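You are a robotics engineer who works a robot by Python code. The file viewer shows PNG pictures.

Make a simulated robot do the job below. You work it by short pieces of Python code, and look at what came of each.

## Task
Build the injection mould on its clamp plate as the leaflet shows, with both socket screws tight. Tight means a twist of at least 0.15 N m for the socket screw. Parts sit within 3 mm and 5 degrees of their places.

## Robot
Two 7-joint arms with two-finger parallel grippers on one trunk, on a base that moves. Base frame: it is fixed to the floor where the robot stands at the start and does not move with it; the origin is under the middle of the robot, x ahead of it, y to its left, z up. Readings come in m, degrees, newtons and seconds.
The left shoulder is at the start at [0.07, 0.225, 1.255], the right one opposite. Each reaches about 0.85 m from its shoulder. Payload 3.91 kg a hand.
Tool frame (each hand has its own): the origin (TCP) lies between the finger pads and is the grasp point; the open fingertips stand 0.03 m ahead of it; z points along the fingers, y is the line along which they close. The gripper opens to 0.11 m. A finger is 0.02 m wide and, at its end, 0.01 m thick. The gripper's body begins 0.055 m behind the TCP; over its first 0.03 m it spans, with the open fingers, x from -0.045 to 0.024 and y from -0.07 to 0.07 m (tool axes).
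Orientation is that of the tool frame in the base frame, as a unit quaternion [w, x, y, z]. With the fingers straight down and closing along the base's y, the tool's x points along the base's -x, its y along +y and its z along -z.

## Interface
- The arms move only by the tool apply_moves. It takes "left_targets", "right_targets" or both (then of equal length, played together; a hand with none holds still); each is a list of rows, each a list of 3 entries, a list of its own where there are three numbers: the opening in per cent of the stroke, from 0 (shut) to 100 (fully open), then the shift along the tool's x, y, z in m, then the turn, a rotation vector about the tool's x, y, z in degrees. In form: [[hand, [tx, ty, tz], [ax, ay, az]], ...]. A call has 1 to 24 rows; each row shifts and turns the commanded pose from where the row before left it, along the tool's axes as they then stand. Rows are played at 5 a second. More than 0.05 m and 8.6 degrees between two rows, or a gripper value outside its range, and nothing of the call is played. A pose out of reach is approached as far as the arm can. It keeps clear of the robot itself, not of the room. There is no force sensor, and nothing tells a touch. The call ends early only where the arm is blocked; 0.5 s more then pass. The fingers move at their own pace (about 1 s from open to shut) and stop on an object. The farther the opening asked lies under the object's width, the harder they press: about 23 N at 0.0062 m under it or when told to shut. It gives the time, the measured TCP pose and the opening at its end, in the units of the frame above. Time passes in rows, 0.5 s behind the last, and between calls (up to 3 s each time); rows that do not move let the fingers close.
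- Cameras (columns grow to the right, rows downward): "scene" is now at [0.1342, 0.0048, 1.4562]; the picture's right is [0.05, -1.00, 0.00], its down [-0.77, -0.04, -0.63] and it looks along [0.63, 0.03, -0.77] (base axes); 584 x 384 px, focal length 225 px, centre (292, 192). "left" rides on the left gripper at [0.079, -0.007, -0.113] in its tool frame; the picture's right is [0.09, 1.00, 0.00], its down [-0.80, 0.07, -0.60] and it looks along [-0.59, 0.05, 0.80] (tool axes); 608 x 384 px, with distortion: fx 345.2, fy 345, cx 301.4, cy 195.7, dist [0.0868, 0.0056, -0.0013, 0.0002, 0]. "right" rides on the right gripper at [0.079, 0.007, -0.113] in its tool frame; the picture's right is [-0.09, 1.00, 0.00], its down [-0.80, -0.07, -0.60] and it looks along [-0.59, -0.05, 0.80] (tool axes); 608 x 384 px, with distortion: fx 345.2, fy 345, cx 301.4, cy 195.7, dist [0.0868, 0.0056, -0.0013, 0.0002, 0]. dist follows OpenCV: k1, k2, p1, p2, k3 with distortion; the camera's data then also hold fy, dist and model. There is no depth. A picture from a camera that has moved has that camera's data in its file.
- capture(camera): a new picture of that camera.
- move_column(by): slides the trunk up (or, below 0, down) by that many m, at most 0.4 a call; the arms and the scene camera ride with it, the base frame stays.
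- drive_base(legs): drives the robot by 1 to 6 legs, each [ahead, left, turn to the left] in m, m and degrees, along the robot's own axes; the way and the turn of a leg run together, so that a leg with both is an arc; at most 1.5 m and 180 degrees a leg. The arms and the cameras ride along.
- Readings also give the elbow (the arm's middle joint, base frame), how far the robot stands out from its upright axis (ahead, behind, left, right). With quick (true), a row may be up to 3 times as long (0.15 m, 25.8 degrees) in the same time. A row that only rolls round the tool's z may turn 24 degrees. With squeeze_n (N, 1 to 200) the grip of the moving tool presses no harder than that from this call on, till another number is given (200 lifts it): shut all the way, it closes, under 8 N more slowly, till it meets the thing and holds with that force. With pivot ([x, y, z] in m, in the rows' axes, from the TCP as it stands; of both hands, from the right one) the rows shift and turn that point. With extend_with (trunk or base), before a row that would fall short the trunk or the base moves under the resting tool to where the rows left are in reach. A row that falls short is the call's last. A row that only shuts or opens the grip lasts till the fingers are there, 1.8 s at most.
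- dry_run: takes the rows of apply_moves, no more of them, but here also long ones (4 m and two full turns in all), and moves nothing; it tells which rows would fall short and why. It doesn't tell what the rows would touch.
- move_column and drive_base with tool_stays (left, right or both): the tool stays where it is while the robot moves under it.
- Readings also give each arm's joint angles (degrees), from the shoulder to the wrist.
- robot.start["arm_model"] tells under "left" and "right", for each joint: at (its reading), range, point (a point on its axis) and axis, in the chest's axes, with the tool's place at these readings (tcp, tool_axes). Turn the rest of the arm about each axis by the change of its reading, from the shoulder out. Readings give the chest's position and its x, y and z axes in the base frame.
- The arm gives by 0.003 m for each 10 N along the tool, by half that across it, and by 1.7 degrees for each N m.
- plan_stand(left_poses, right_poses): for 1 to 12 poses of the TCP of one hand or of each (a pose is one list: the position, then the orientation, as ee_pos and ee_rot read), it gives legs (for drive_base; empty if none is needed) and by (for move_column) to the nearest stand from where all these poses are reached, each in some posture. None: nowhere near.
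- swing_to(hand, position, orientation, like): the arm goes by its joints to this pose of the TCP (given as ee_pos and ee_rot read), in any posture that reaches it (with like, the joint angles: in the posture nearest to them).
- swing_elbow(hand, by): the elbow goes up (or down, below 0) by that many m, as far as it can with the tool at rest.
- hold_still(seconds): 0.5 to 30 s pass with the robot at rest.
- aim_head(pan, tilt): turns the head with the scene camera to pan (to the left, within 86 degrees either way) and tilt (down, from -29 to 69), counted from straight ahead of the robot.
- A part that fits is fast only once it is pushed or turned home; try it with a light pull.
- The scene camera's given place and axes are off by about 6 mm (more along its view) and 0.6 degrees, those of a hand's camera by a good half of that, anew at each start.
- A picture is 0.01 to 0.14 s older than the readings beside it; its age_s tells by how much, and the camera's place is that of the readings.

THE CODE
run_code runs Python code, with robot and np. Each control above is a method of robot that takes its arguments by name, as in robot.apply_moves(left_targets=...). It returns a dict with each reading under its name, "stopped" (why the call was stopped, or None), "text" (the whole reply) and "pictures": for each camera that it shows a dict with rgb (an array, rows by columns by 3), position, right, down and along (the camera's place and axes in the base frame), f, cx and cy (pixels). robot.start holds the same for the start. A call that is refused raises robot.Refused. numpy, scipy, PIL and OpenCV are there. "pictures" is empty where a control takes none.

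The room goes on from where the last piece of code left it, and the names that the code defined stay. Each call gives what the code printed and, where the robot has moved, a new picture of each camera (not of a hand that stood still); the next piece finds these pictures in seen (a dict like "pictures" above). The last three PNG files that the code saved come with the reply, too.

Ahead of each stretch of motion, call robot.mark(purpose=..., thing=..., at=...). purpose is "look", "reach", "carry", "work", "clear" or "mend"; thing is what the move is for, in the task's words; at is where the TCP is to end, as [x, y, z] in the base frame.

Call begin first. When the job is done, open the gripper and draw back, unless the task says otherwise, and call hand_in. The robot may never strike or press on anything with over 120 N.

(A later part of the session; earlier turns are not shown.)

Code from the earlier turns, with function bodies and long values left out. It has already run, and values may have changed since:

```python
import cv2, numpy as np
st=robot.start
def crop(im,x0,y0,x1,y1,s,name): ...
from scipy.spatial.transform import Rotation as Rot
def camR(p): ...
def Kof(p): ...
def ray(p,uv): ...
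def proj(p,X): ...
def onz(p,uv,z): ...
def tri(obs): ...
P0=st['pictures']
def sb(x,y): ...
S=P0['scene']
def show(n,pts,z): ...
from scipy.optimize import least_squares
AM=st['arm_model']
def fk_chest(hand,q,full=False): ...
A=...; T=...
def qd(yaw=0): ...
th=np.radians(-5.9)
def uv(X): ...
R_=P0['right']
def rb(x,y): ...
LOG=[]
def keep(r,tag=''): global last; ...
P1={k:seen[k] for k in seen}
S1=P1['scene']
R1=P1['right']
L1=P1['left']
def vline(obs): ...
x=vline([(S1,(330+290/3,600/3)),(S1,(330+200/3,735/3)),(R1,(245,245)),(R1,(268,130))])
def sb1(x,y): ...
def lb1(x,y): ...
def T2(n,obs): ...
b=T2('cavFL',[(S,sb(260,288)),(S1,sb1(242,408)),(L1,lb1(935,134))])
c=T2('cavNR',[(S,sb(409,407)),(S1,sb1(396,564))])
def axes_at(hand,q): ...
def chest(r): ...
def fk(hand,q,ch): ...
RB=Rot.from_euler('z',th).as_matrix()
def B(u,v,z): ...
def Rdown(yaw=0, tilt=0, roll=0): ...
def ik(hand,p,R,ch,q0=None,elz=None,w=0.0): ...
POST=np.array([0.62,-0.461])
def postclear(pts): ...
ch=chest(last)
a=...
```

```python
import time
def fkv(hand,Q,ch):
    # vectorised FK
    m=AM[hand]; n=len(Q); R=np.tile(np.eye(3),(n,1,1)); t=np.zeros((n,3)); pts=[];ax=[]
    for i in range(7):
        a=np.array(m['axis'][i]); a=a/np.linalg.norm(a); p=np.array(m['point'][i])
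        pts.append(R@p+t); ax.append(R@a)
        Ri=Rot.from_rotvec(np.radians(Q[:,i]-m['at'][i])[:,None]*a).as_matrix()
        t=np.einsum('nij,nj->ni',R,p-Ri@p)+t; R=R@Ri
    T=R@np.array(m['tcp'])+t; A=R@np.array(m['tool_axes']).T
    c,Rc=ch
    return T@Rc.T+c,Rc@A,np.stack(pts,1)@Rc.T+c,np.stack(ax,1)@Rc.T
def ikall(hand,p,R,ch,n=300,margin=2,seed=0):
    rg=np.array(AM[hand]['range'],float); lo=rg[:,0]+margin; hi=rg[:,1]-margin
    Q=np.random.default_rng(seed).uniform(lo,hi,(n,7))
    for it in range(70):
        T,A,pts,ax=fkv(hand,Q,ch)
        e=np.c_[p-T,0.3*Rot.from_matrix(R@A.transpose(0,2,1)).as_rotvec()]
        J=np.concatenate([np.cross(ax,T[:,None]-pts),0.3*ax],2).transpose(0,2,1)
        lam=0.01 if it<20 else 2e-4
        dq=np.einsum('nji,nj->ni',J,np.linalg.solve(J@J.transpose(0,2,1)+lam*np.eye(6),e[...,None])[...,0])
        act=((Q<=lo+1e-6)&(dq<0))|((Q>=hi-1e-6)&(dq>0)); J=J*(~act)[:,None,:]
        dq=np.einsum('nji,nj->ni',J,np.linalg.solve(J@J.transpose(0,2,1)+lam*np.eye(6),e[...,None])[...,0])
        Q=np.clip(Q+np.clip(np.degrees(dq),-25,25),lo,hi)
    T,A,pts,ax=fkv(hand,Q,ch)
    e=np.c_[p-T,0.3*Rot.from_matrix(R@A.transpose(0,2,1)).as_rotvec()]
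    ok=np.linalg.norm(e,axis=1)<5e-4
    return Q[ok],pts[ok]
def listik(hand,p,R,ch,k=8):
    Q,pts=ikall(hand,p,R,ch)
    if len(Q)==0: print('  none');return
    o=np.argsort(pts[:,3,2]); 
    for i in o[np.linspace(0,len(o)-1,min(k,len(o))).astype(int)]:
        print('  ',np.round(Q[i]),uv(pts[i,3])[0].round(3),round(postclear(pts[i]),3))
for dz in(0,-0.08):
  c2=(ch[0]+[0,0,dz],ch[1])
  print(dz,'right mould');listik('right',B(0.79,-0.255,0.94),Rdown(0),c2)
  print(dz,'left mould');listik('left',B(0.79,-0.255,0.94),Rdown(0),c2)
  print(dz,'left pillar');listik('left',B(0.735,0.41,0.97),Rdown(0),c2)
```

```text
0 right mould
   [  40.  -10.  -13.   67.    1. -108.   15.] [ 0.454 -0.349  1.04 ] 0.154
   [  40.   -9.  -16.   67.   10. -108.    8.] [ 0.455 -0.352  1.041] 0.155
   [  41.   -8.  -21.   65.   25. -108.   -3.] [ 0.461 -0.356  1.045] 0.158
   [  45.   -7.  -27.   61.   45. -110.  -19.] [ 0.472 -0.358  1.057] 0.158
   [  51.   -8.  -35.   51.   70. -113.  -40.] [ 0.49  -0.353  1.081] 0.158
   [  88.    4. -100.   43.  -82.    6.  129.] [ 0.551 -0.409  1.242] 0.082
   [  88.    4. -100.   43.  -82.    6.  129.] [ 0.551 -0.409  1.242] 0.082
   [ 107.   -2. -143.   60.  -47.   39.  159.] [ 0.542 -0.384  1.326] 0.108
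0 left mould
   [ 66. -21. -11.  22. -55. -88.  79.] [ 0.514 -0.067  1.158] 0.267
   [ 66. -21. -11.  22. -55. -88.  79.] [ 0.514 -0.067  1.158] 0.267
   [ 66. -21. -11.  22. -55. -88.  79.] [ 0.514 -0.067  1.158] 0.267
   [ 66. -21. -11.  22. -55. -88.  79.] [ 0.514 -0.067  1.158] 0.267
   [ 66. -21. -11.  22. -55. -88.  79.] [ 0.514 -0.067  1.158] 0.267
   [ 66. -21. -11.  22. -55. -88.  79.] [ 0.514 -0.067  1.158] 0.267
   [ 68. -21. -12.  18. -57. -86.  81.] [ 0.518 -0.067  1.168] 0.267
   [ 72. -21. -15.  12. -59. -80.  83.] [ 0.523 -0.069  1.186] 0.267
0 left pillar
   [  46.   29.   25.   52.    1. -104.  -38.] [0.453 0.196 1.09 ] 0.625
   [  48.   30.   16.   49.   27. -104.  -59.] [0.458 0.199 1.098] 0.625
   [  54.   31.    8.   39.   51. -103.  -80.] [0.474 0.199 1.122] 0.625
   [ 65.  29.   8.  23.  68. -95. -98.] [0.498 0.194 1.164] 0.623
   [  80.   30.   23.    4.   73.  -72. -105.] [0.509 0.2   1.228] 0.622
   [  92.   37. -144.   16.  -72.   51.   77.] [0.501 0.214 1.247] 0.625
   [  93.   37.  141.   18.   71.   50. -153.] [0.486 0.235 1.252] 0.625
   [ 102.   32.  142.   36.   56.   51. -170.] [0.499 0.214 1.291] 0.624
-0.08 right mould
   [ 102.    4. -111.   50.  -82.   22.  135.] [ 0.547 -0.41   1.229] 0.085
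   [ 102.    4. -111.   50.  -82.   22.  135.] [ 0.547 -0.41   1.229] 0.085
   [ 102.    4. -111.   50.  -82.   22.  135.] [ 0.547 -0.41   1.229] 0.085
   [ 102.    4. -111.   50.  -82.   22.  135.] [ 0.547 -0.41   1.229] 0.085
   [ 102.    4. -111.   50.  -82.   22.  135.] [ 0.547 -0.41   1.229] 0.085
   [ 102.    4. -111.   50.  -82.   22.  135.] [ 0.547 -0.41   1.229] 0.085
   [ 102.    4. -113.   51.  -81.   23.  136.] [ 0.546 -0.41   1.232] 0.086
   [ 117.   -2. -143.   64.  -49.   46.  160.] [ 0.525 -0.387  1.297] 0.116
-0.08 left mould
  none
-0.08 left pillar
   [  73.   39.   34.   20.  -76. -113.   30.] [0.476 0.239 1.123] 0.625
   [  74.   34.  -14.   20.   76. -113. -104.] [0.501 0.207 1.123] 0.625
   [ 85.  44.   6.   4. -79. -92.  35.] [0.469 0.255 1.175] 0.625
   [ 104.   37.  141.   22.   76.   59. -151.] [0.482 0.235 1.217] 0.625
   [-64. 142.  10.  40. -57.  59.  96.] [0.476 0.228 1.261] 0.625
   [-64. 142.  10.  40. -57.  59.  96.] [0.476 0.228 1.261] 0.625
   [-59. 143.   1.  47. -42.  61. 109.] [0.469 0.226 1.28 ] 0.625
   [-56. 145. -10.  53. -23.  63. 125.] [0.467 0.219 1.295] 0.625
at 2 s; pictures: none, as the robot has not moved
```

```python
LF=np.array([T2('bl',[(S,sb(437,100)),(S1,sb1(548,112))]),T2('br',[(S,sb(840,132)),(S1,sb1(1001,120))]),T2('tl',[(S,(260.3,52.8)),(S1,(162,77.5))]),T2('tr',[(S,(374.5,58.3)),(S1,(290.5,79))])])
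def q2R(q): return Rot.from_quat([q[1],q[2],q[3],q[0]]).as_matrix()
def R2q(R): q=Rot.from_matrix(R).as_quat(); return [float(q[3]),float(q[0]),float(q[1]),float(q[2])]
def pose(r,h): return np.array(r[h+'_ee_pos'],float),q2R(r[h+'_ee_rot'])
# nominal camera mounts from the start data
MOUNT={}
for h in('left','right'):
    p,R=pose(st,h); c=P0[h]
    MOUNT[h]=(R.T@(c['position']-p),R.T@camR(c)); print(h,MOUNT[h][0])
    p,R=pose(last,h); c=P1[h]
    print(R.T@(c['position']-p),np.degrees(Rot.from_matrix((R.T@camR(c))@MOUNT[h][1].T).as_rotvec()))
def vcam(h,p,R):
    t,Rm=MOUNT[h]; Rc=R@Rm; c=dict(P0[h]); c.update(position=p+R@t,right=Rc[:,0],down=Rc[:,1],along=Rc[:,2]); return c
def mkrows(p0,R0,wps,grips,step=0.04,astep=7.5):
    # wps: list of (p,R[,n]); straight pieces
    rows=[];p,R=p0.copy(),R0.copy()
    for w,g in zip(wps,grips):
        p1,R1=w[0],w[1]
        rv=Rot.from_matrix(R.T@R1).as_rotvec(); a=np.degrees(rv)
        pure=np.linalg.norm(a[:2])<0.05
        n=int(max(1,np.ceil(np.linalg.norm(p1-p)/step-1e-9),np.ceil(np.linalg.norm(a)/astep-1e-9)))
        if len(w)>2: n=max(n,w[2])
        ps,Rs=p.copy(),R.copy()
        for i in range(1,n+1):
            pn=ps+(p1-ps)*i/n; Rn=Rs@Rot.from_rotvec(rv*i/n).as_matrix()
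            rows.append([float(g),(R.T@(pn-p)).tolist(),np.degrees(Rot.from_matrix(R.T@Rn).as_rotvec()).tolist()])
            p,R=pn,Rn
    return rows
for (u,v,z,t) in [(0.74,0.06,1.17,35),(0.78,0.06,1.15,35),(0.76,0.06,1.13,45),(0.82,0.06,1.12,40)]:
    print(u,v,z,t,proj(vcam('left',B(u,v,z),Rdown(0,t)),LF).round().tolist())
p,R=pose(last,'left')
rows=mkrows(p,R,[(B(0.76,0.06,1.13),Rdown(0,45))],[100])
print(robot.dry_run(left_targets=rows)['text'])
```

```text
bl [0.9179 0.1803 0.8697] [0.8945 0.2737 0.8697] [array([0.1, 0.3]), array([-0.2, -0.4])]
br [ 0.8745 -0.2362  0.8769] [ 0.8941 -0.1451  0.8769] [array([0.2, 0.4]), array([-0.3, -0.4])]
tl [1.0726 0.1668 1.1272] [1.0498 0.2762 1.1272] [array([0.2, 0.9]), array([-0.5, -1. ])]
tr [ 1.0144 -0.248   1.1367] [ 1.0345 -0.1424  1.1367] [array([0.1, 0.9]), array([-0.3, -0.9])]
left [ 0.0777 -0.0068 -0.1128]
[ 0.0773 -0.0065 -0.1135] [-0.1691  0.1136  0.0989]
right [ 0.0798  0.0071 -0.1134]
[ 0.0797  0.0052 -0.1139] [ 0.1062 -0.0959 -0.2527]
0.74 0.06 1.17 35 [[505.0, -16.0], [98.0, -56.0], [452.0, 248.0], [113.0, 231.0]]
0.78 0.06 1.15 35 [[536.0, -39.0], [69.0, -88.0], [470.0, 259.0], [91.0, 242.0]]
0.76 0.06 1.13 45 [[561.0, -72.0], [47.0, -127.0], [461.0, 236.0], [105.0, 220.0]]
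0.82 0.06 1.12 40 [[608.0, -102.0], [-0.0, -172.0], [493.0, 263.0], [66.0, 246.0]]
every row is in reach
at 2 s; pictures: scene
```

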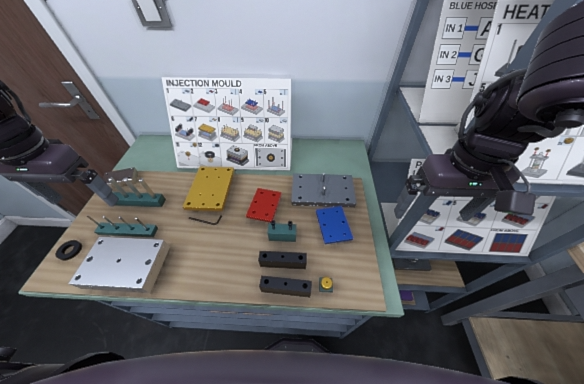

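```python
for P in(P0,P1):
    print(np.linalg.norm(P['left']['position']-P['right']['position']),np.linalg.norm(P['left']['position']-P['scene']['position']),np.degrees(Rot.from_matrix(camR(P['left']).T@camR(P['right'])).as_rotvec()))
CMD={h:pose(last,h) for h in('left','right')}
def campose(h,c):
    t=np.array([0.079,-0.007 if h=='left' else 0.007,-0.113]); Rm=MOUNT[h][1]; R=camR(c)@Rm.T
    return c['position']-R@t,R
print(proj(vcam('left',B(0.76,0.06,1.15),Rdown(0,28)),LF).round().tolist())
p,R=CMD['left']
tgt=(B(0.76,0.06,1.15),Rdown(0,28))
rows=mkrows(p,R,[tgt],[100])
robot.mark(purpose='look',thing='leaflet',at=tgt[0].tolist())
r=keep(robot.apply_moves(left_targets=rows),'leaf1');print(r['text']);CMD['left']=tgt
print(tgt[0],R2q(tgt[1]))
im=r['pictures']['left']['rgb'][::-1,::-1].copy()
crop(im,60,110,560,384,3,'a.png')
```

```text
0.6683821436872772 0.5183849149039735 [ 0.0108 -6.1368  8.1161]
0.6705919847418399 0.5185337308218241 [ 0.0366 -6.1144  7.9876]
[[500.0, 24.0], [97.0, -13.0], [465.0, 292.0], [92.0, 277.0]]
time: 4.7
left_ee_pos: [0.763, -0.0175, 1.1506]
left_ee_rot: [0.239, 0.05, 0.97, -0.013]
left_grip_width: 0.1099
left_joint angles: [-38.8, 137.3, 45.5, 104.1, -58.9, 9.8, 147.7]
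left_elbow: [0.4298, 0.1931, 1.4256]
right_ee_pos: [0.508, -0.4754, 1.1266]
right_ee_rot: [-0.002, 0.054, 0.999, 0.0]
right_grip_width: 0.1103
right_joint angles: [-19.7, 133.0, 36.7, 129.3, -68.6, 35.8, 157.6]
right_elbow: [0.2708, -0.647, 1.4521]
left joints allow a turn about the tool's z of: [320.0, -30.0]
trunk travel left (down, up): [-0.75, 0.19]
robot x, y, heading: [0.1606, -0.1981, -6.2]
stands out: [0.601, 0.265, 0.499, 0.513]
chest position: [0.1655, -0.1981, 1.2557]
chest axes: [[0.9942, -0.1079, -0.0032], [0.1079, 0.9942, -0.0002], [0.0032, -0.0002, 1.0]]
head pan, tilt: [2.6, 50.6]
[ 0.7621 -0.0184  1.15  ] [0.24160130705081298, 0.04993575311875837, 0.96900991583674, -0.012450381595570156]
Traceback (most recent call last):
  File "code12", line 15, in <module>
    im=r['pictures']['left']['rgb'][::-1,::-1].copy()
       ~~~~~~~~~~~~~^^^^^^^^
KeyError: 'left'
at 5 s; pictures: scene, left
```

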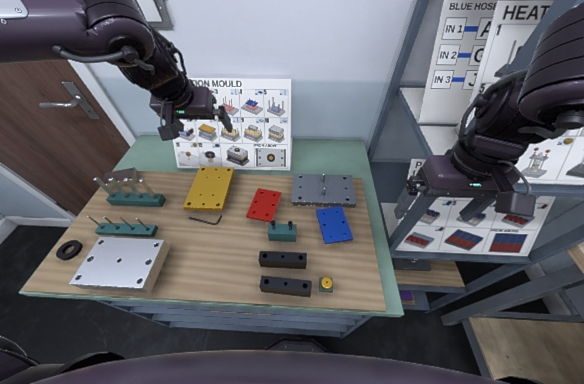

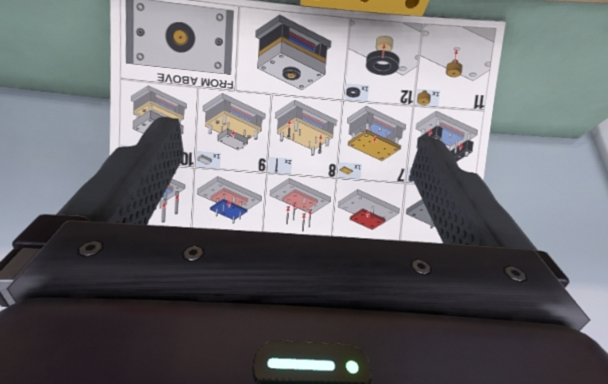

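```python
def cap(cam,n=1):
    ps=[];rs=[]
    for i in range(n):
        r=robot.capture(camera=cam); ps.append(r['pictures'][cam]); rs.append(r)
    c=dict(ps[-1]); c['f32']=np.mean([p['rgb'].astype(np.float32) for p in ps],0); c['rgb']=np.clip(c['f32']+.5,0,255).astype(np.uint8)
    c['all']=[(p['position'],p['along']) for p in ps]; c['r']=rs[-1]
    return c
L2=cap('left',5)
print(L2['all']); print({k:v for k,v in L2['r'].items() if k!='pictures'})
print(campose('left',L2)[0],R2q(campose('left',L2)[1]))
im=L2['rgb'][::-1,::-1].copy()
crop(im,95,135,505,384,3.6,'a.png')
crop(im,160,135,400,300,6,'b.png')
```

```text
[(array([ 0.6396, -0.0117,  1.2129]), array([ 0.8993, -0.0413, -0.4353])), (array([ 0.6396, -0.0117,  1.2129]), array([ 0.8993, -0.0413, -0.4353])), (array([ 0.6396, -0.0117,  1.2129]), array([ 0.8993, -0.0413, -0.4353])), (array([ 0.6396, -0.0117,  1.2129]), array([ 0.8993, -0.0413, -0.4353])), (array([ 0.6396, -0.0117,  1.2129]), array([ 0.8993, -0.0413, -0.4353]))]
{'stopped': None, 'text': 'taken', 'taken': ''}
[ 0.7622 -0.0175  1.1496] [0.23932827956355535, 0.050535851270720265, 0.9695378677159119, -0.01282284689041647]
at 5 s; pictures: a.png, b.png
```

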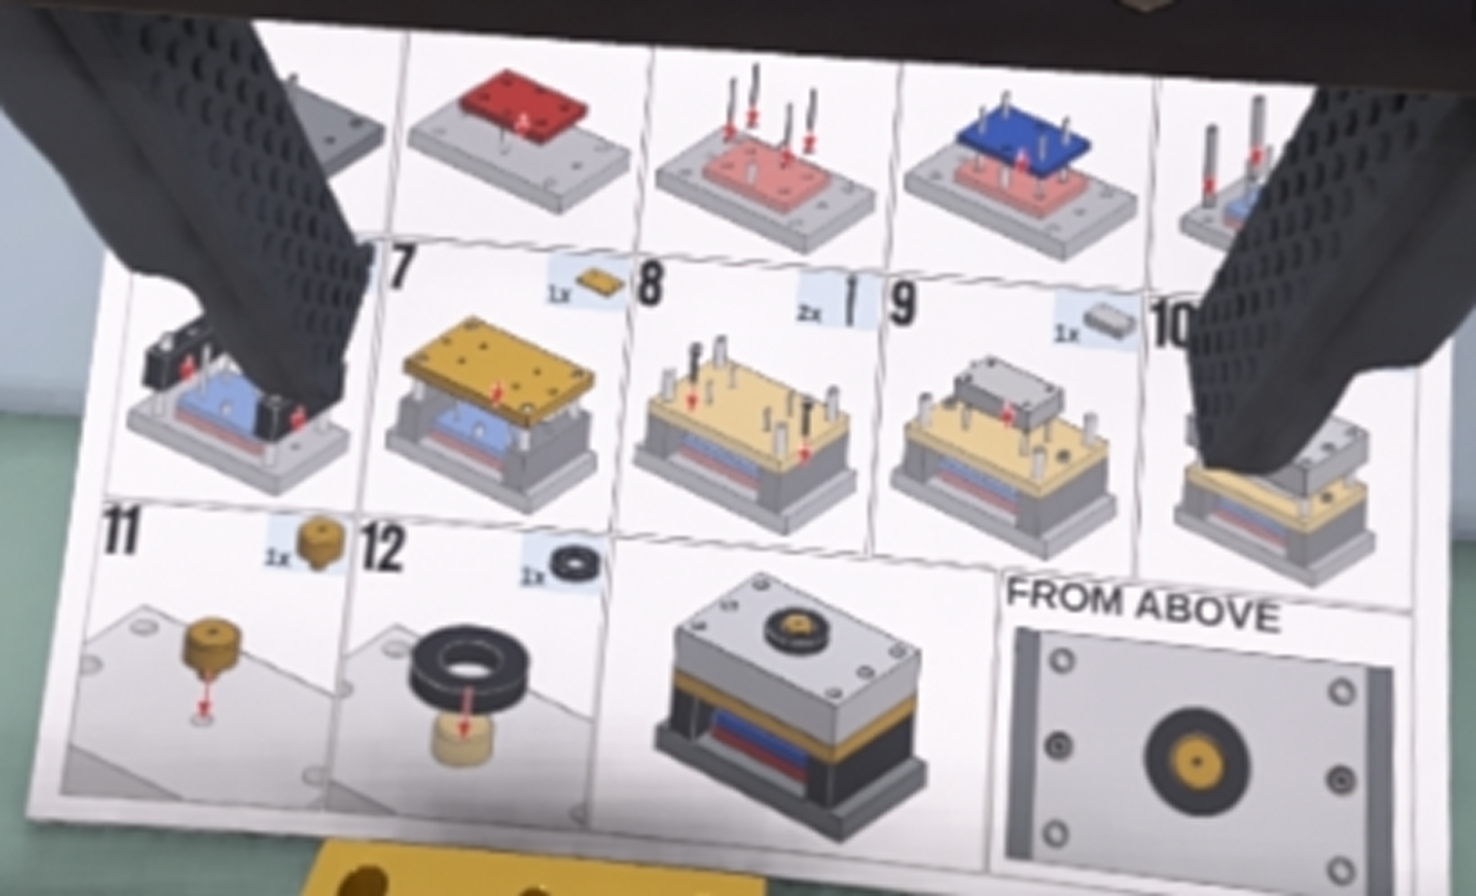

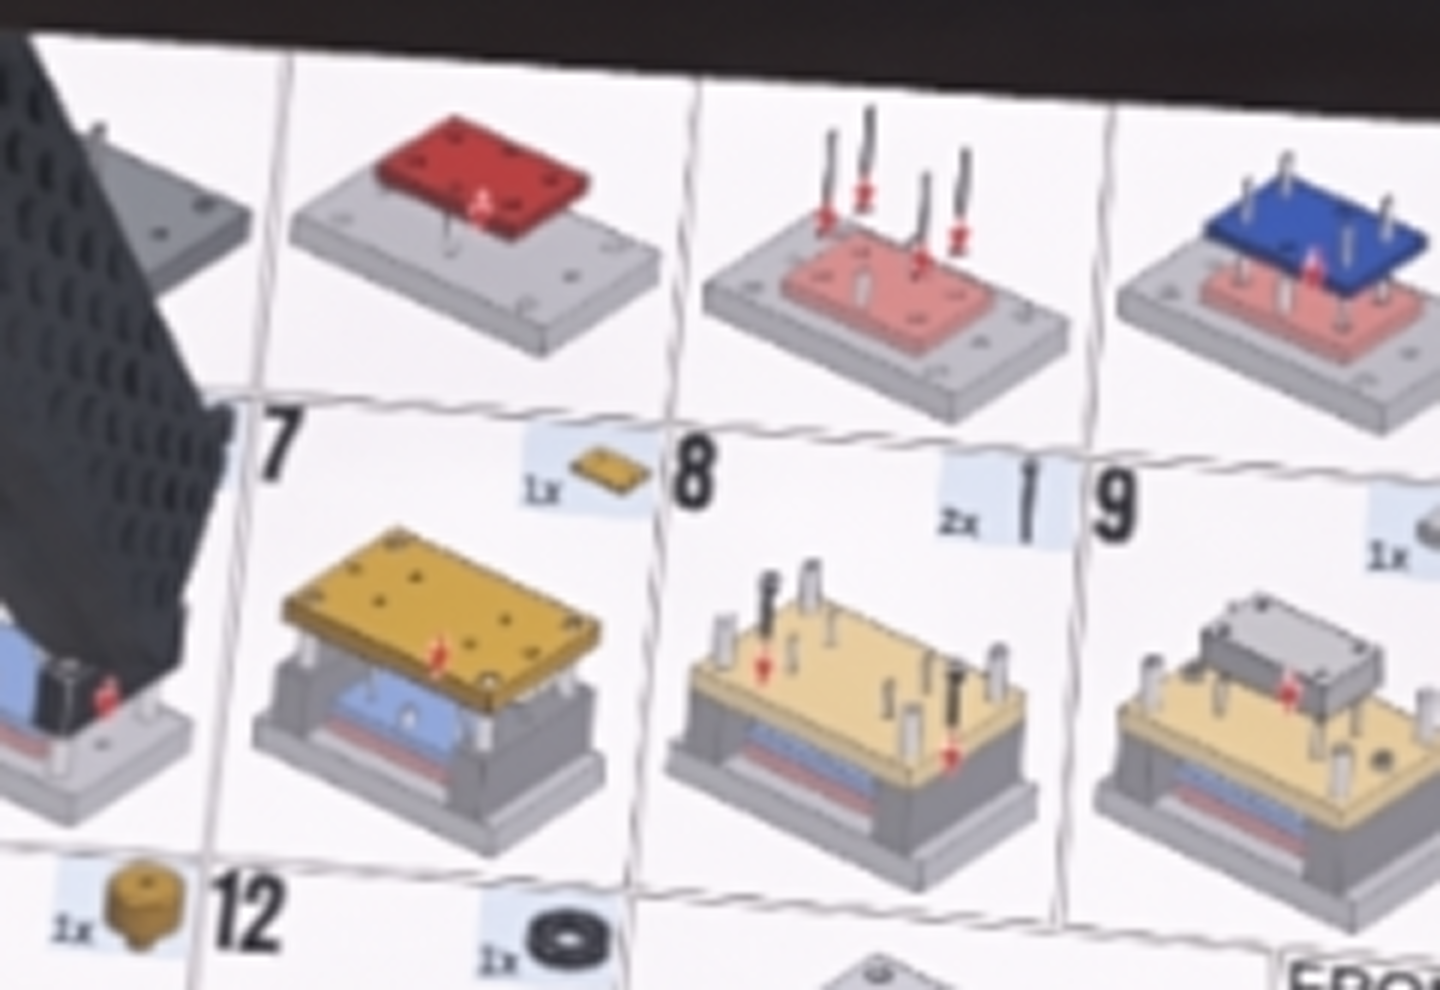

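```python
def chest_at(u,v,hd,z):
    Rc=RB@Rot.from_euler('z',hd,degrees=True).as_matrix()
    return B(u,v,z),Rc
def best(hand,p,R,ch,branch=2,n=60):
    Q,pts=ikall(hand,p,R,ch,n=n,margin=1)
    rg=np.array(AM[hand]['range'],float)
    if len(Q)==0: return None
    m=np.minimum(Q-rg[:,0],rg[:,1]-Q)[:,:6].min(1)
    sel=(np.abs(Q[:,2])<110)&(Q[:,1]<90) if branch==2 else (Q[:,1]>=90)
    if not sel.any(): return None
    i=np.argmax(np.where(sel,m,-1)); return m[i],Q[i],pts[i]
PS={'mFR':(0.835,-0.328,0.98),'mFRhi':(0.835,-0.328,1.07),'mNL':(0.745,-0.183,0.94),'mC':(0.79,-0.255,0.925),'mChi':(0.79,-0.255,1.1),'pil':(0.735,0.41,0.98),'pin':(0.625,0.39,0.95),'pinhi':(0.625,0.255,1.08),'red':(0.73,-0.07,0.92),'blue':(0.65,-0.28,0.92),'sp':(0.47,-0.15,0.93),'scr':(0.62,-0.14,0.95),'core':(0.82,0.43,0.92),'ring':(0.57,0.45,0.91)}
print(' '*18,' '.join('%5s'%k for k in PS))
t0=time.time()
for hd in(-20,-35):
  for v in(-0.1,-0.2):
    for z in(1.26,1.34):
        c2=chest_at(0.186,v,hd,z);o=[]
        for k,x in PS.items():
            b=best('left',B(*x),Rdown(0),c2,n=40); o.append('%5s'%('-' if b is None else int(b[0])))
        print('%4d %6.2f %6.2f'%(hd,v,z),' '.join(o))
print(time.time()-t0)
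```

```text
mFR mFRhi   mNL    mC  mChi   pil   pin pinhi   red  blue    sp   scr  core  ring
 -20  -0.10   1.26     -     5     1    11     -    14    16    16     1     3     1     -    25    17
 -20  -0.10   1.34     -     -    13    16     -    12     6     -    12    13     8     5    30    13
 -20  -0.20   1.26    13     1     1     5     -     7    17    22     1     -     1     -     -     7
 -20  -0.20   1.34    18    11    10    17     1    18    11    33    11    11    11     5     -    20
 -35  -0.10   1.26    12     -     1     5     -    33    37    19     2     -     1     2    16    36
 -35  -0.10   1.34    25    10     9    17     1     8    18    20    16    12    12     5    30    20
 -35  -0.20   1.26     1     -     1     1     -    27    30    28     7     -     -     -     -    20
 -35  -0.20   1.34    11     1    12    13     -    24    34    30    15    10     5     7     -    37
7.397942066192627
at 5 s; pictures: none, as the robot has not moved
```

```python
c0=(np.zeros(3),np.eye(3)); Rd=np.diag([-1.,1,-1])
rg=np.array(AM['left']['range'],float)
for dz in(0.2,0.3,0.4,0.48):
    print('shoulder above tcp',dz,' cols: dy from shoulder -0.25..0.45 ; entries highElbow/low')
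    for dx in(0.6,0.55,0.5,0.42,0.34,0.25):
        o=[]
        for dy in(-0.25,-0.15,-0.05,0.05,0.15,0.3,0.45):
            Q,pts=ikall('left',np.array([0.066+dx,0.224+dy,-dz]),Rd,c0,n=120,margin=1)
            if len(Q)==0: o.append('   -/ -');continue
            m=np.minimum(Q-rg[:,0],rg[:,1]-Q)[:,:6].min(1)
            a=m[Q[:,1]>=90];b=m[(Q[:,1]<90)&(Q[:,2]<130)&(Q[:,2]>-60)]
            o.append('%4s/%2s'%(int(a.max()) if len(a) else '-',int(b.max()) if len(b) else '-'))
        print(dx,' '.join(o))
```

```text
shoulder above tcp 0.2  cols: dy from shoulder -0.25..0.45 ; entries highElbow/low
0.6    -/ 3    -/ 8    -/ 2    -/ 2    -/11    -/ -    -/ -
0.55    -/ 2    -/ -    -/ -    -/ 8    -/ 4    -/12    -/ -
0.5    -/ -    -/ -    -/ -    1/ 1    4/14    4/13    -/ -
0.42    -/ -    -/ -    2/ -    8/ -   15/ 3   15/14   10/10
0.34    -/ -    -/ -   10/ -   16/ -   19/ -   18/23   20/25
0.25    -/ -    -/ -    -/ -    4/ -   11/ 2   21/26   21/31
shoulder above tcp 0.3  cols: dy from shoulder -0.25..0.45 ; entries highElbow/low
0.6    -/ 2    -/15    -/18    -/18    -/22    -/ -    -/ -
0.55    -/ 6    -/ 6    -/ 4    -/ 7    -/10    -/22    -/ -
0.5    -/ 5    -/ 1    -/ -    -/ 1    2/13    -/14    -/ -
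0.42    -/ -    -/ -    -/ -    5/ -   13/ 4   14/18    -/22
0.34    -/ -    -/ -    1/ -   15/ -   25/ -   24/26   17/21
0.25    -/ -    -/ -    -/ -    8/ -   15/ 2   24/28   29/30
shoulder above tcp 0.4  cols: dy from shoulder -0.25..0.45 ; entries highElbow/low
0.6    -/ -    -/12    -/21    -/28    -/23    -/ -    -/ -
0.55    -/ 7    -/18    -/18    -/19    -/27    -/10    -/ -
0.5    -/ 9    -/15    -/13    -/13    -/16    -/30    -/ -
0.42    -/12    -/ 9    -/ 8    -/ 8    1/ 9    -/22    -/25
0.34    -/ 8    -/ 7    -/ 7    2/ 7    4/ 7    8/10    -/23
0.25    -/ 7    -/ 8    -/10    6/10   21/16   35/19   18/21
shoulder above tcp 0.48  cols: dy from shoulder -0.25..0.45 ; entries highElbow/low
0.6    -/ -    -/ -    -/ -    -/ -    -/ -    -/ -    -/ -
0.55    -/ -    -/17    -/28    -/32    -/33    -/ -    -/ -
0.5    -/10    -/21    -/26    -/26    -/32    -/25    -/ -
0.42    -/15    -/18    -/21    -/21    -/23    -/32    -/ -
0.34    -/18    -/20    -/20    -/20    -/20    -/24    -/35
0.25    -/20    -/21    -/23    -/22    -/25    1/31    -/32
at 5 s; pictures: none, as the robot has not moved
```

```python
import datetime,os; print(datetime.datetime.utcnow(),os.cpu_count())
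print(uv(onz(S1,[sb1(871,193),sb1(964,209),sb1(925,317),sb1(826,303)],0.90)))
c2=chest_at(0.186,-0.14,-30,1.385)
o=[]
for k,x in PS.items():
    b=best('left',B(*x),Rdown(0),c2,n=100); print(k,None if b is None else (int(b[0]),np.round(b[1])))
# pose over the red plate at the new stand, expressed at the present stand with raised trunk
pt,Rt=B(0.66,-0.05,1.16),Rdown(-10,12)
ch=chest(last); c1=(ch[0]+[0,0,0.13],ch[1])
pl=c1[0]+c1[1]@(c2[1].T@(pt-c2[0])); Rl=c1[1]@c2[1].T@Rt
print(uv(pl)); listik('left',pl,Rl,c1,10)
b=best('left',pl,Rl,c1,n=200);print(b[:2])
q0=np.array(last['left_joint angles'])
Q=q0+np.linspace(0,1,9)[:,None]*(b[1]-q0)
T,A,pts,ax=fkv('left',Q,c1);print(np.c_[uv(T),uv(pts[:,3]),A[:,:,2]])
```

```text
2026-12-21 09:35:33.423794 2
[[ 0.7819 -0.0461  0.9   ]
 [ 0.7682 -0.1225  0.9   ]
 [ 0.666  -0.1015  0.9   ]
 [ 0.6751 -0.0276  0.9   ]]
mFR (22, array([ 52.,  -0.,  -4.,  34., -36., -85.,  68.]))
mFRhi (16, array([ 62.,  -1.,   6.,  31., -68., -96.,  96.]))
mNL (19, array([  78.,   40., -107.,   78.,  -64.,   -4.,  159.]))
mC (26, array([ 34.,   4.,   1.,  54., -55., -87.,  82.]))
mChi (3, array([  95.,   29., -104.,   68.,  -81.,    9.,  159.]))
pil (19, array([  9.,  39.,  82.,  53., -52., -95.,  -1.]))
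pin (15, array([  1.,  15.,  83.,  84.,   2., -99., -55.]))
pinhi (28, array([118.,  23., 108., 116.,  53.,  12., 162.]))
red (22, array([  70.,   59., -102.,   90.,  -61.,  -10.,  149.]))
blue (18, array([  7.,  -2., -15.,  88.,  -3., -96.,  48.]))
sp (19, array([-19.,  26., -44., 124.,  56., -95.,  24.]))
scr (13, array([ -13.,    0.,   -1.,  114.,    1., -101.,   31.]))
core None
ring (25, array([ -7.,  26., 101.,  63., -58., -88., -12.]))
[[0.5514 0.133  1.1595]]
   [-40. 103.  44. 135. -82.  -2. 164.] [0.317 0.332 1.439] 0.589
   [-40. 103.  44. 135. -82.  -2. 164.] [0.317 0.332 1.439] 0.589
   [ 140.   77. -136.  135.  -82.   -2.  164.] [0.317 0.332 1.44 ] 0.589
   [ 142.   77. -138.  135.  -82.   -2.  164.] [0.317 0.332 1.442] 0.589
   [ 148.   75. -145.  135.  -79.   -1.  165.] [0.316 0.33  1.453] 0.588
   [-24. 110.  25. 136. -74.   1. 165.] [0.314 0.323 1.479] 0.587
   [-20. 113.  19. 136. -70.   2. 166.] [0.314 0.316 1.497] 0.587
   [-18. 116.  16. 136. -67.   3. 167.] [0.313 0.311 1.51 ] 0.586
   [-16. 119.  13. 136. -63.   4. 167.] [0.313 0.304 1.524] 0.586
   [-13. 130.   5. 137. -51.   7. 170.] [0.315 0.272 1.571] 0.585
Traceback (most recent call last):
  File "code16", line 13, in <module>
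    b=best('left',pl,Rl,c1,n=200);print(b[:2])
                                        ~^^^^
TypeError: 'NoneType' object is not subscriptable
at 5 s; pictures: none, as the robot has not moved
```

```python
for dz in(0.25,0.35,0.45):
    print('shoulder above tcp',dz,' cols: dy -0.25,-0.15,-0.05,0.05,0.15,0.3,0.45 ; entries elbowOut/elbowDown')
    for dx in(0.6,0.55,0.5,0.42,0.34,0.25,0.15):
        o=[]
        for dy in(-0.25,-0.15,-0.05,0.05,0.15,0.3,0.45):
            Q,pts=ikall('left',np.array([0.066+dx,0.224+dy,-dz]),Rot.from_euler('z',-40,degrees=True).as_matrix()@Rd,c0,n=120,margin=1)
            if len(Q)==0: o.append('   -/ -');continue
            m=np.minimum(Q-rg[:,0],rg[:,1]-Q)[:,:6].min(1)
            a=m[(Q[:,1]<90)&(Q[:,2]<-60)];b=m[(Q[:,1]<90)&(Q[:,2]<130)&(Q[:,2]>-60)]
            o.append('%4s/%2s'%(int(a.max()) if len(a) else '-',int(b.max()) if len(b) else '-'))
        print(dx,' '.join(o))
pt,Rt=B(0.73,-0.10,1.12),Rdown(-25,0)
pl=c1[0]+c1[1]@(c2[1].T@(pt-c2[0])); Rl=c1[1]@c2[1].T@Rt
print(uv(pl)); listik('left',pl,Rl,c1,10)
```

```text
shoulder above tcp 0.25  cols: dy -0.25,-0.15,-0.05,0.05,0.15,0.3,0.45 ; entries elbowOut/elbowDown
0.6    -/ 3    -/13    7/ 9    6/ 9    -/17    -/ -    -/ -
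0.55    3/ 4   15/ -   12/ -    8/ 6    4/ 1    -/18    -/ -
0.5   14/ -   14/ -    8/ -   11/ -    7/13    8/11    -/ -
0.42   15/ -   14/ -   14/ -    9/ -    9/ 4    5/19    -/14
0.34   26/ -   20/ -   18/ -    9/ -    3/ 2    -/27    2/21
0.25   24/ -   12/ -    5/ -    5/ -    -/ 5    -/29    -/31
0.15   10/ -    -/ -    -/ -    -/ -    -/ -    -/21    -/32
shoulder above tcp 0.35  cols: dy -0.25,-0.15,-0.05,0.05,0.15,0.3,0.45 ; entries elbowOut/elbowDown
0.6    -/ -    -/15    2/24    2/25    -/24    -/ -    -/ -
0.55    -/ 7   16/13   11/11   11/11   11/16    -/25    -/ -
0.5   14/ 7   20/ 7   21/ 6   15/ 6   14/15   14/20    -/ -
0.42   19/ 5   20/ 2   17/ 1   15/ 1   19/ 6   14/21    -/26
0.34   15/ 1   17/ -   21/ -   15/ -   14/ 2   14/24   16/21
0.25   23/ -   19/ -   13/ 1   13/ 1    9/ 9    -/27    -/26
0.15    6/ -    6/ 3    -/ -    -/ -    -/ 5    -/27    -/30
shoulder above tcp 0.45  cols: dy -0.25,-0.15,-0.05,0.05,0.15,0.3,0.45 ; entries elbowOut/elbowDown
0.6    -/ -    -/ -    -/19    -/19    -/ -    -/ -    -/ -
0.55    -/ 4    9/18   21/26   23/33   16/33    -/ -    -/ -
0.5    5/11   23/18   22/22   23/23   24/27    6/32    -/ -
0.42   21/12   25/17   22/16   24/16   26/17   26/25    -/ -
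0.34   16/16   22/15   25/15   26/15   26/15   28/22   27/34
0.25   19/15   24/16   25/18   26/17   29/22   30/29   32/24
0.15   20/16   19/19   13/13   13/13    -/13    -/23    -/20
[[0.6368 0.1243 1.1192]]
   [ 105.   61. -110.  105.  -82.    6.  138.] [0.412 0.296 1.422] 0.58
   [ 105.   61. -110.  105.  -82.    6.  138.] [0.412 0.296 1.422] 0.58
   [ 105.   61. -110.  105.  -82.    6.  138.] [0.412 0.296 1.422] 0.58
   [ 105.   61. -110.  105.  -82.    6.  138.] [0.412 0.296 1.422] 0.58
   [ 117.   58. -125.  106.  -75.   10.  140.] [0.413 0.289 1.454] 0.576
   [-46. 133.  29. 109. -57.  19. 147.] [0.418 0.255 1.522] 0.57
   [ 130.  -21.  143.  111.   45.   23. -166.] [ 0.48  -0.054  1.557] 0.431
   [ 130.  -21.  143.  111.   45.   23. -166.] [ 0.48  -0.054  1.557] 0.431
   [ 131.  -19.  145.  111.   42.   24. -168.] [ 0.478 -0.047  1.563] 0.438
   [-39. 145.  14. 111. -40.  25. 154.] [0.424 0.211 1.568] 0.569
at 5 s; pictures: none, as the robot has not moved
```

```python
def brief(r,hands=('left',)):
    s='t %.1f stopped %s'%(r.get('time',-1),r['stopped'])
    for h in hands:
        p,R=pose(r,h); s+='\n %s uvz %s grip %.4f q %s elbow %s'%(h,uv(p)[0].round(4),r[h+'_grip_width'],np.round(r[h+'_joint angles']).astype(int).tolist(),uv(np.array(r[h+'_elbow']))[0].round(3))
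        if h in CMD: s+=' err mm %s deg %s'%((uv(p-CMD[h][0])[0]*1e3).round(1),np.degrees(RB.T@Rot.from_matrix(R@CMD[h][1].T).as_rotvec()).round(2))
    s+='\n chest %s base %s'%(uv(np.array(r['chest position']))[0].round(4),r['robot x, y, heading'])
    for ln in r['text'].split('\n'):
        if not any(ln.startswith(k) for k in('time','left_','right_','trunk travel','robot x','stands out','chest','head pan','left joints allow','right joints allow')): s+='\n !! '+ln
    print(s)
p,R=CMD['right']; tgt=(p+B(-0.10,0.02,0),R)
robot.mark(purpose='clear',thing='right hand away from the rack',at=tgt[0].tolist())
r=keep(robot.apply_moves(right_targets=mkrows(p,R,[tgt],[100])));CMD['right']=tgt;brief(r,('right',))
robot.mark(purpose='reach',thing='red ejector plate',at=pt.tolist())
r=keep(robot.move_column(by=0.13));brief(r)
r=keep(robot.swing_to(hand='left',position=pl.tolist(),orientation=R2q(Rl),like=[117,58,-125,106,-75,10,140]));CMD['left']=(pl,Rl);brief(r)
```

```text
t 6.0 stopped None
 right uvz [ 0.4762 -0.4069  1.1285] grip 0.1103 q [-26, 118, 59, 145, -84, 38, 167] elbow [ 0.328 -0.662  1.392] err mm [21.1 -7.2  1.8] deg [ 0.01 -0.11  0.12]
 chest [ 0.1849 -0.1812  1.2555] base [0.1606, -0.1981, -6.2]
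 !! right hand out of reach, approached as far as the arm can: row 3 (row 3: joint 4, 5 at its end (1 is at the shoulder); short by 0.02 m and 0.0 degrees)
t 8.2 stopped None
 left uvz [0.7621 0.0615 1.2796] grip 0.1099 q [-39, 137, 45, 104, -59, 10, 148] elbow [0.406 0.236 1.556] err mm [  2.1   1.5 129.6] deg [-0.1   0.31  0.09]
 chest [ 0.1863 -0.1804  1.3845] base [0.1606, -0.1981, -6.2]
t 14.6 stopped None
 left uvz [0.6367 0.1233 1.1183] grip 0.1099 q [119, 58, -127, 108, -74, 11, 141] elbow [0.41  0.29  1.457] err mm [-0.1 -1.  -0.9] deg [-0.03  0.27  0.05]
 chest [ 0.1849 -0.1795  1.3854] base [0.1606, -0.1981, -6.2]
at 15 s; pictures: scene, right, left
```

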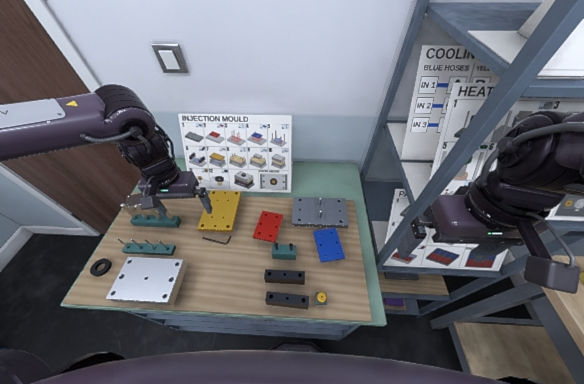

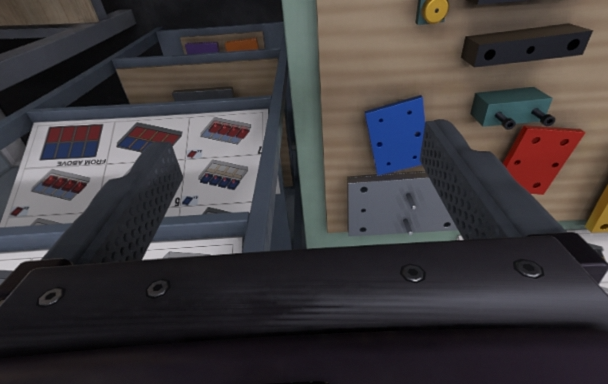

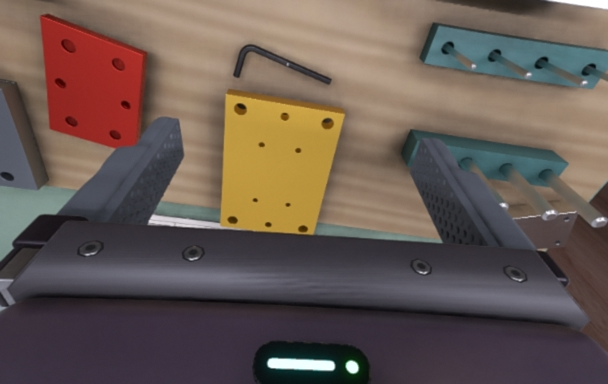

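```python
VIEW={}
def addview(name,cam,c,r):
    c=dict(c); c['cam']=cam; c['name']=name
    if 'f32' not in c: c['f32']=c['rgb'].astype(np.float32)
    if cam!='scene':
        c['tcp']=pose(r,cam); c['grip']=r[cam+'_grip_width']; c['cmd']=CMD[cam] if r is last else None
    VIEW[name]=c; return c
for k,n in(('scene','S0'),('left','L0'),('right','R0')): addview(n,k,P0[k],st)
for k,n in(('scene','S1'),('left','L1'),('right','R1')): addview(n,k,P1[k],LOG[0][1])
addview('L2','left',L2,LOG[1][1])
def snap(name,cam='left',n=4): return addview(name,cam,cap(cam,n),last)
snap('L3');snap('R3','right');snap('S3','scene')
r=keep(robot.drive_base(legs=[[-0.012,0.039,-29.7]]));CMD['left']=pose(r,'left');CMD['right']=pose(r,'right');brief(r,('left','right'))
snap('L4');snap('R4','right');snap('S4','scene')
crop(VIEW['L3']['rgb'],20,0,360,245,4,'a.png')
crop(VIEW['L4']['rgb'],0,0,460,245,3,'b.png')
```

```text
t 16.5 stopped None
 left uvz [ 0.7275 -0.1005  1.1194] grip 0.1099 q [119, 58, -127, 108, -74, 11, 141] elbow [0.612 0.154 1.459] err mm [0. 0. 0.] deg [0. 0. 0.]
 right uvz [ 0.327  -0.482   1.2588] grip 0.1103 q [-26, 118, 59, 144, -84, 37, 167] elbow [ 0.069 -0.631  1.519] err mm [0. 0. 0.] deg [0. 0. 0.]
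 chest [ 0.1854 -0.1418  1.3851] base [0.1654, -0.1573, -35.8]
at 17 s; pictures: scene, right, left, a.png, b.png
```

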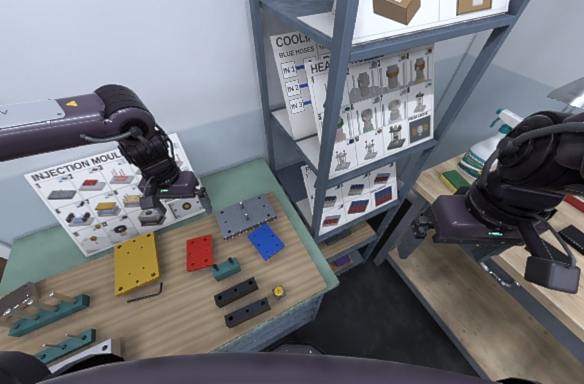

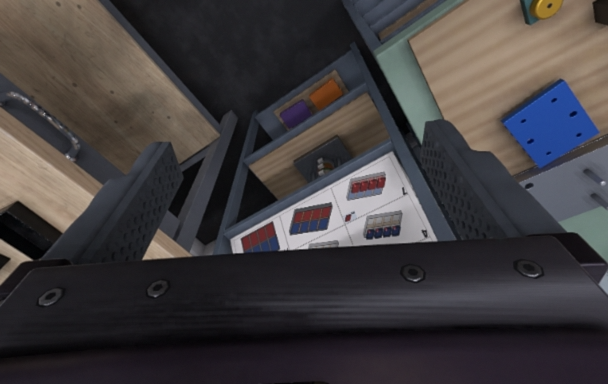

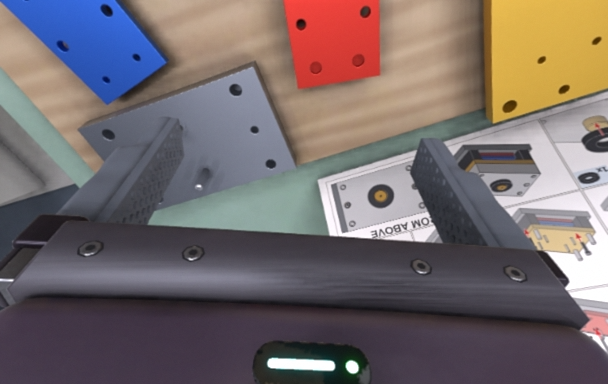

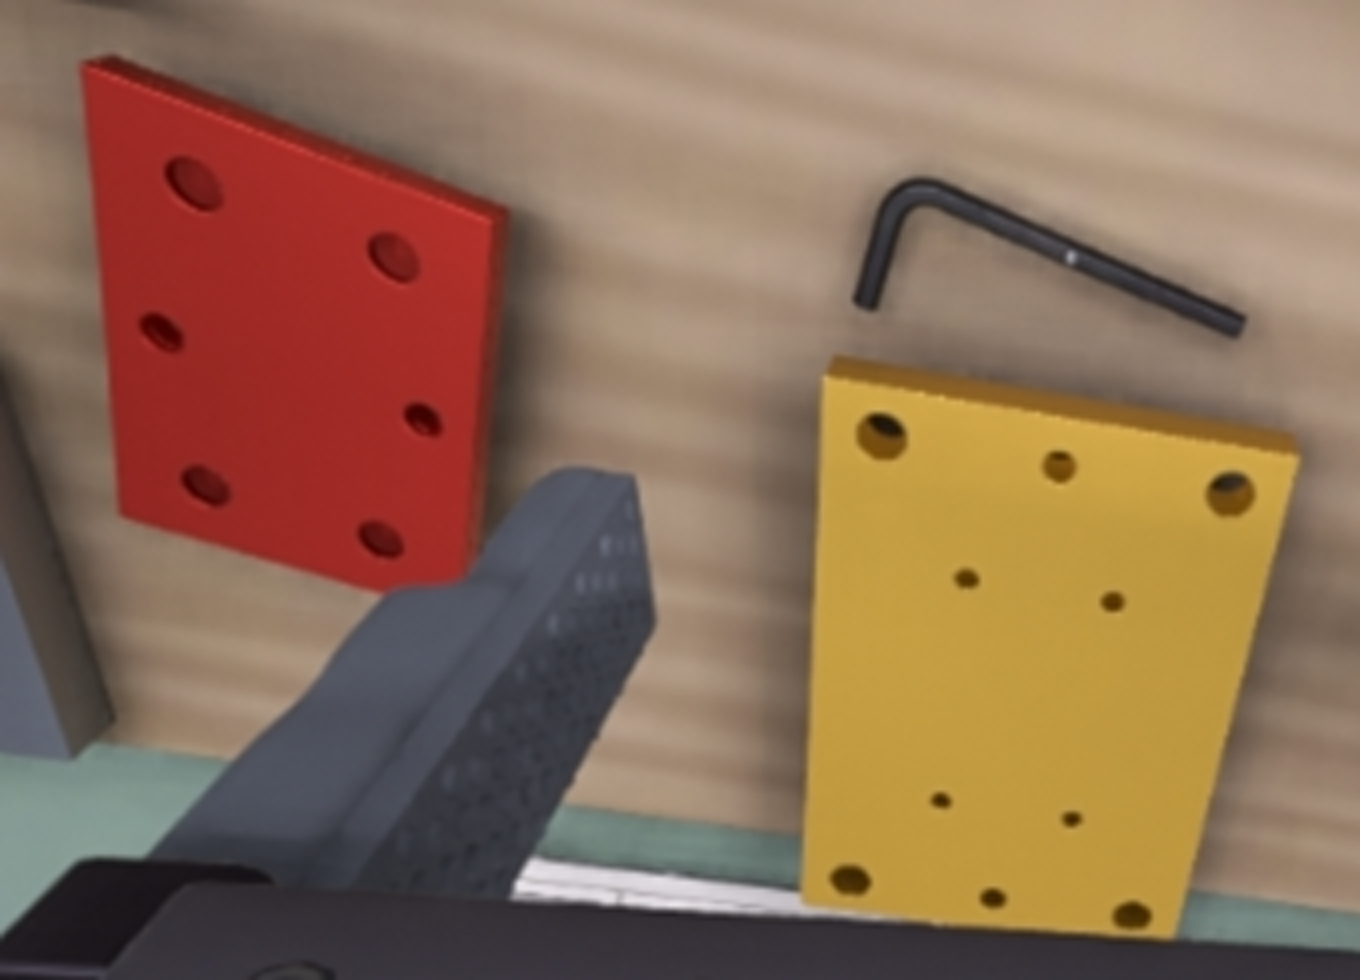

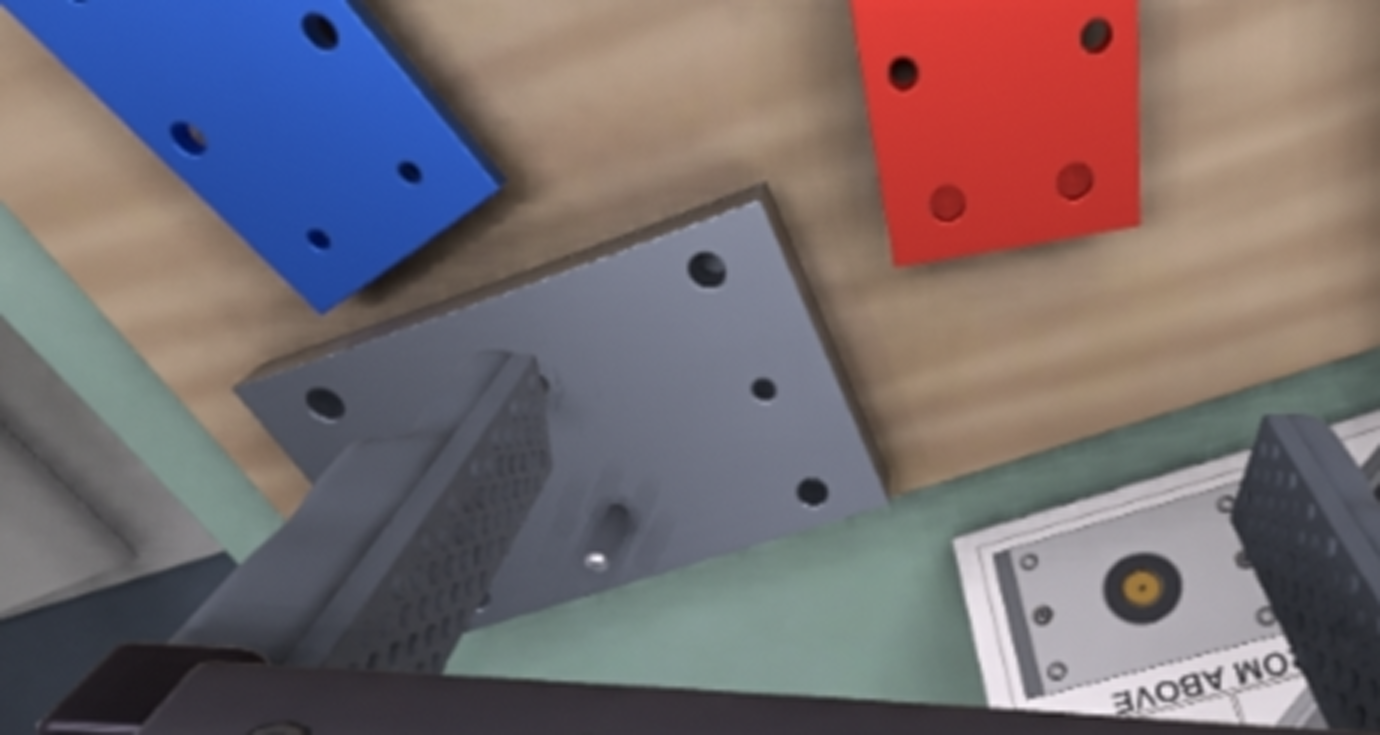

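```python
from scipy import ndimage, sparse
from scipy.sparse.linalg import spsolve
PAR={};PRI={}   # value ; (mean,sigma)
def par(n,v,s): PAR[n]=float(v);PRI[n]=(float(v),float(s))
def par6(n,v,s):
    for i in range(6): par('%s.%d'%(n,i),v[i],s[i])
def n6(n): return ['%s.%d'%(n,i) for i in range(6)]
def g6(n,P=None):
    P=PAR if P is None else P; return np.array([P['%s.%d'%(n,i)] for i in range(6)])
def rv2R(r): return cv2.Rodrigues(np.asarray(r,float))[0]
def T6(x): # x,y,z,rx,ry,yaw(deg)
    return np.array(x[:3],float),rv2R([np.radians(x[3]),np.radians(x[4]),0])@rv2R([0,0,np.radians(x[5])])
def D6(x): return np.array(x[:3],float),rv2R(np.radians(x[3:]))
def mul(a,b): return a[0]+a[1]@b[0],a[1]@b[1]
def inv(a): return -a[1].T@a[0],a[1].T
def toW(a): return RB.T@a[0],RB.T@a[1]
def toB(a): return RB@a[0],RB@a[1]
NOM={}
for h,s in(('left',1),('right',-1)):
    rel=[mul(inv(c['tcp']),(c['position'],camR(c))) for c in VIEW.values() if c['cam']==h]
    Rm=Rot.from_matrix([r_[1] for r_ in rel]).mean().as_matrix()
    print(h,np.mean([r_[0] for r_ in rel],0),np.std([r_[0] for r_ in rel],0),Rm.T.round(4).tolist())
    NOM[h]=(np.array([0.079,-0.007*s,-0.113]),Rm)
    par6('m'+h,[0]*6,[.003]*3+[.4]*3)
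par6('mscene',[0]*6,[.005,.005,.008]+[.6]*3)
def regview(n):
    c=VIEW[n]; cw=toW((np.array(c['position']),camR(c)))
    if c['cam']=='scene': c['base']=cw; par6('v'+n,[0]*6,[.0008]*3+[.12]*3)
    else:
        a=mul(cw,inv(NOM[c['cam']])); b=toW(c['tcp'])
        c['base']=((a[0]+b[0])/2,Rot.from_matrix([a[1],b[1]]).mean().as_matrix()); par6('v'+n,[0]*6,[.0006]*3+[.1]*3)
    f=c['f32']; Y=f@np.array([.299,.587,.114],np.float32)
    c['ycc']=np.stack([Y,.35*(f[...,2]-Y),.35*(f[...,0]-Y)],-1)
    c['spl']=[ndimage.spline_filter(c['ycc'][...,k],3,mode='mirror') for k in range(3)]
    c.setdefault('objs',{}); c['obs']={}; c.setdefault('pts',[])
def toolW(n,P=None):
    c=VIEW[n]; d=g6('v'+n,P); return c['base'][0]+d[:3],rv2R(np.radians(d[3:]))@c['base'][1]
def camT(h,P=None): return mul(NOM[h],D6(g6('m'+h,P)))
def camW(n,P=None):
    h=VIEW[n]['cam']; t=toolW(n,P)
    return mul(t,D6(g6('mscene',P))) if h=='scene' else mul(t,camT(h,P))
def pix(c,Xc):
    x=Xc[:,0]/Xc[:,2];y=Xc[:,1]/Xc[:,2]
    if 'dist' in c:
        k1,k2,p1,p2,_=c['dist'];r2=x*x+y*y;f=1+k1*r2+k2*r2*r2
        x,y=x*f+2*p1*x*y+p2*(r2+2*x*x),y*f+p1*(r2+2*y*y)+2*p2*x*y
    return np.c_[c['f']*x+c['cx'],c.get('fy',c['f'])*y+c['cy']]
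def pw(n,X,P=None):
    p,R=camW(n,P); return pix(VIEW[n],(np.atleast_2d(X)-p)@R)
def camd(n):
    p,R=camW(n); c={k:VIEW[n][k] for k in('f','fy','cx','cy','dist') if k in VIEW[n]}; c.update(position=p,right=R[:,0],down=R[:,1],along=R[:,2]); return c
def wz(n,uv_,z): return onz(camd(n),uv_,z)
def wtri(obs): return tri([(camd(n),u) for n,u in obs])
for n in VIEW: regview(n)
def l3(x,y): return (20+(x+.5)/4-.5,(y+.5)/4-.5)
def l4(x,y): return ((x+.5)/3-.5,(y+.5)/3-.5)
for nm,o in [('red1',[('L3',l3(205,485)),('L4',l4(947,202))]),('red2',[('L3',l3(380,539)),('L4',l4(1074,180))]),('redg',[('L3',l3(161,331)),('L4',l4(903,73))]),('redg2',[('L3',l3(422,419)),('L4',l4(1096,35))]),('clFL',[('L3',(7,176)),('L4',l4(812,491))]),('yelNL',[('L3',l3(1230,493)),('L1',lb1(371,497))]),('yelF',[('L3',l3(850,880)),('L4',(510,106))]),('key',[('L3',l3(1243,326)),('L1',lb1(372,381))])]:
    print(nm,*wtri(o))
print(wz('L3',[l3(*p) for p in[(82,66),(496,219),(119,514),(194,183),(393,256),(161,331),(422,419),(205,485),(380,539)]],0.888))
print(wz('L3',[l3(*p) for p in[(823,376),(1299,458),(803,902),(881,436),(1058,466),(1230,493),(966,578),(1112,601),(941,800),(1071,819),(850,880),(992,898),(1131,916)]],0.892))
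print(wz('L4',[l4(*p) for p in[(233,388),(758,199),(886,504),(325,404),(706,269),(763,389),(812,491),(617,517)]],0.9))
crop(VIEW['L3']['rgb'],120,100,480,260,4,'a.png')
```

```text
left [ 0.0782 -0.0072 -0.113 ] [0.0012 0.0008 0.0004] [[0.0878, 0.9961, -0.0011], [-0.8009, 0.0699, -0.5947], [-0.5923, 0.0531, 0.804]]
right [ 0.0791  0.0063 -0.1134] [0.0009 0.001  0.0003] [[-0.088, 0.9961, 0.0006], [-0.7998, -0.0703, -0.5961], [-0.5938, -0.0529, 0.8029]]
red1 [ 0.7501 -0.0949  0.8917] [array([-0.3, -0.5]), array([0.4, 0.4])]
red2 [ 0.7577 -0.0556  0.8914] [array([-0.3, -0.5]), array([0.4, 0.5])]
redg [ 0.7114 -0.0958  0.8914] [array([-0.3, -0.5]), array([0.4, 0.4])]
redg2 [ 0.7217 -0.0404  0.8919] [array([-0.3, -0.5]), array([0.4, 0.5])]
clFL [ 0.8359 -0.1782  0.8864] [array([-0.4, -0.6]), array([0.4, 0.4])]
yelNL [0.7046 0.1626 0.895 ] [array([0.1, 0.5]), array([-0.2, -0.4])]
yelF [0.8515 0.072  0.8967] [array([-0., -0.]), array([0., 0.])]
key [0.6704 0.1601 0.868 ] [array([0.1, 0.4]), array([-0.2, -0.4])]
[[ 0.6577 -0.0987  0.888 ]
 [ 0.6714 -0.0188  0.888 ]
 [ 0.7653 -0.1192  0.888 ]
 [ 0.6771 -0.0824  0.888 ]
 [ 0.6845 -0.0428  0.888 ]
 [ 0.7134 -0.0977  0.888 ]
 [ 0.724  -0.042   0.888 ]
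 [ 0.7527 -0.0969  0.888 ]
 [ 0.7604 -0.057   0.888 ]]
[[0.6926 0.0566 0.892 ]
 [0.693  0.1783 0.892 ]
 [0.8674 0.0571 0.892 ]
 [0.7055 0.0716 0.892 ]
 [0.7056 0.1172 0.892 ]
 [0.7054 0.1628 0.892 ]
 [0.7419 0.0969 0.892 ]
 [0.7421 0.1375 0.892 ]
 [0.8188 0.097  0.892 ]
 [0.8194 0.1374 0.892 ]
 [0.8556 0.0715 0.892 ]
 [0.8556 0.1169 0.892 ]
 [0.8556 0.1626 0.892 ]]
[[ 0.7265 -0.3419  0.9   ]
 [ 0.7268 -0.1493  0.9   ]
 [ 0.8427 -0.1505  0.9   ]
 [ 0.7409 -0.3178  0.9   ]
 [ 0.7408 -0.1741  0.9   ]
 [ 0.7847 -0.1744  0.9   ]
 [ 0.8281 -0.1744  0.9   ]
 [ 0.814  -0.2477  0.9   ]]
at 17 s; pictures: a.png
```

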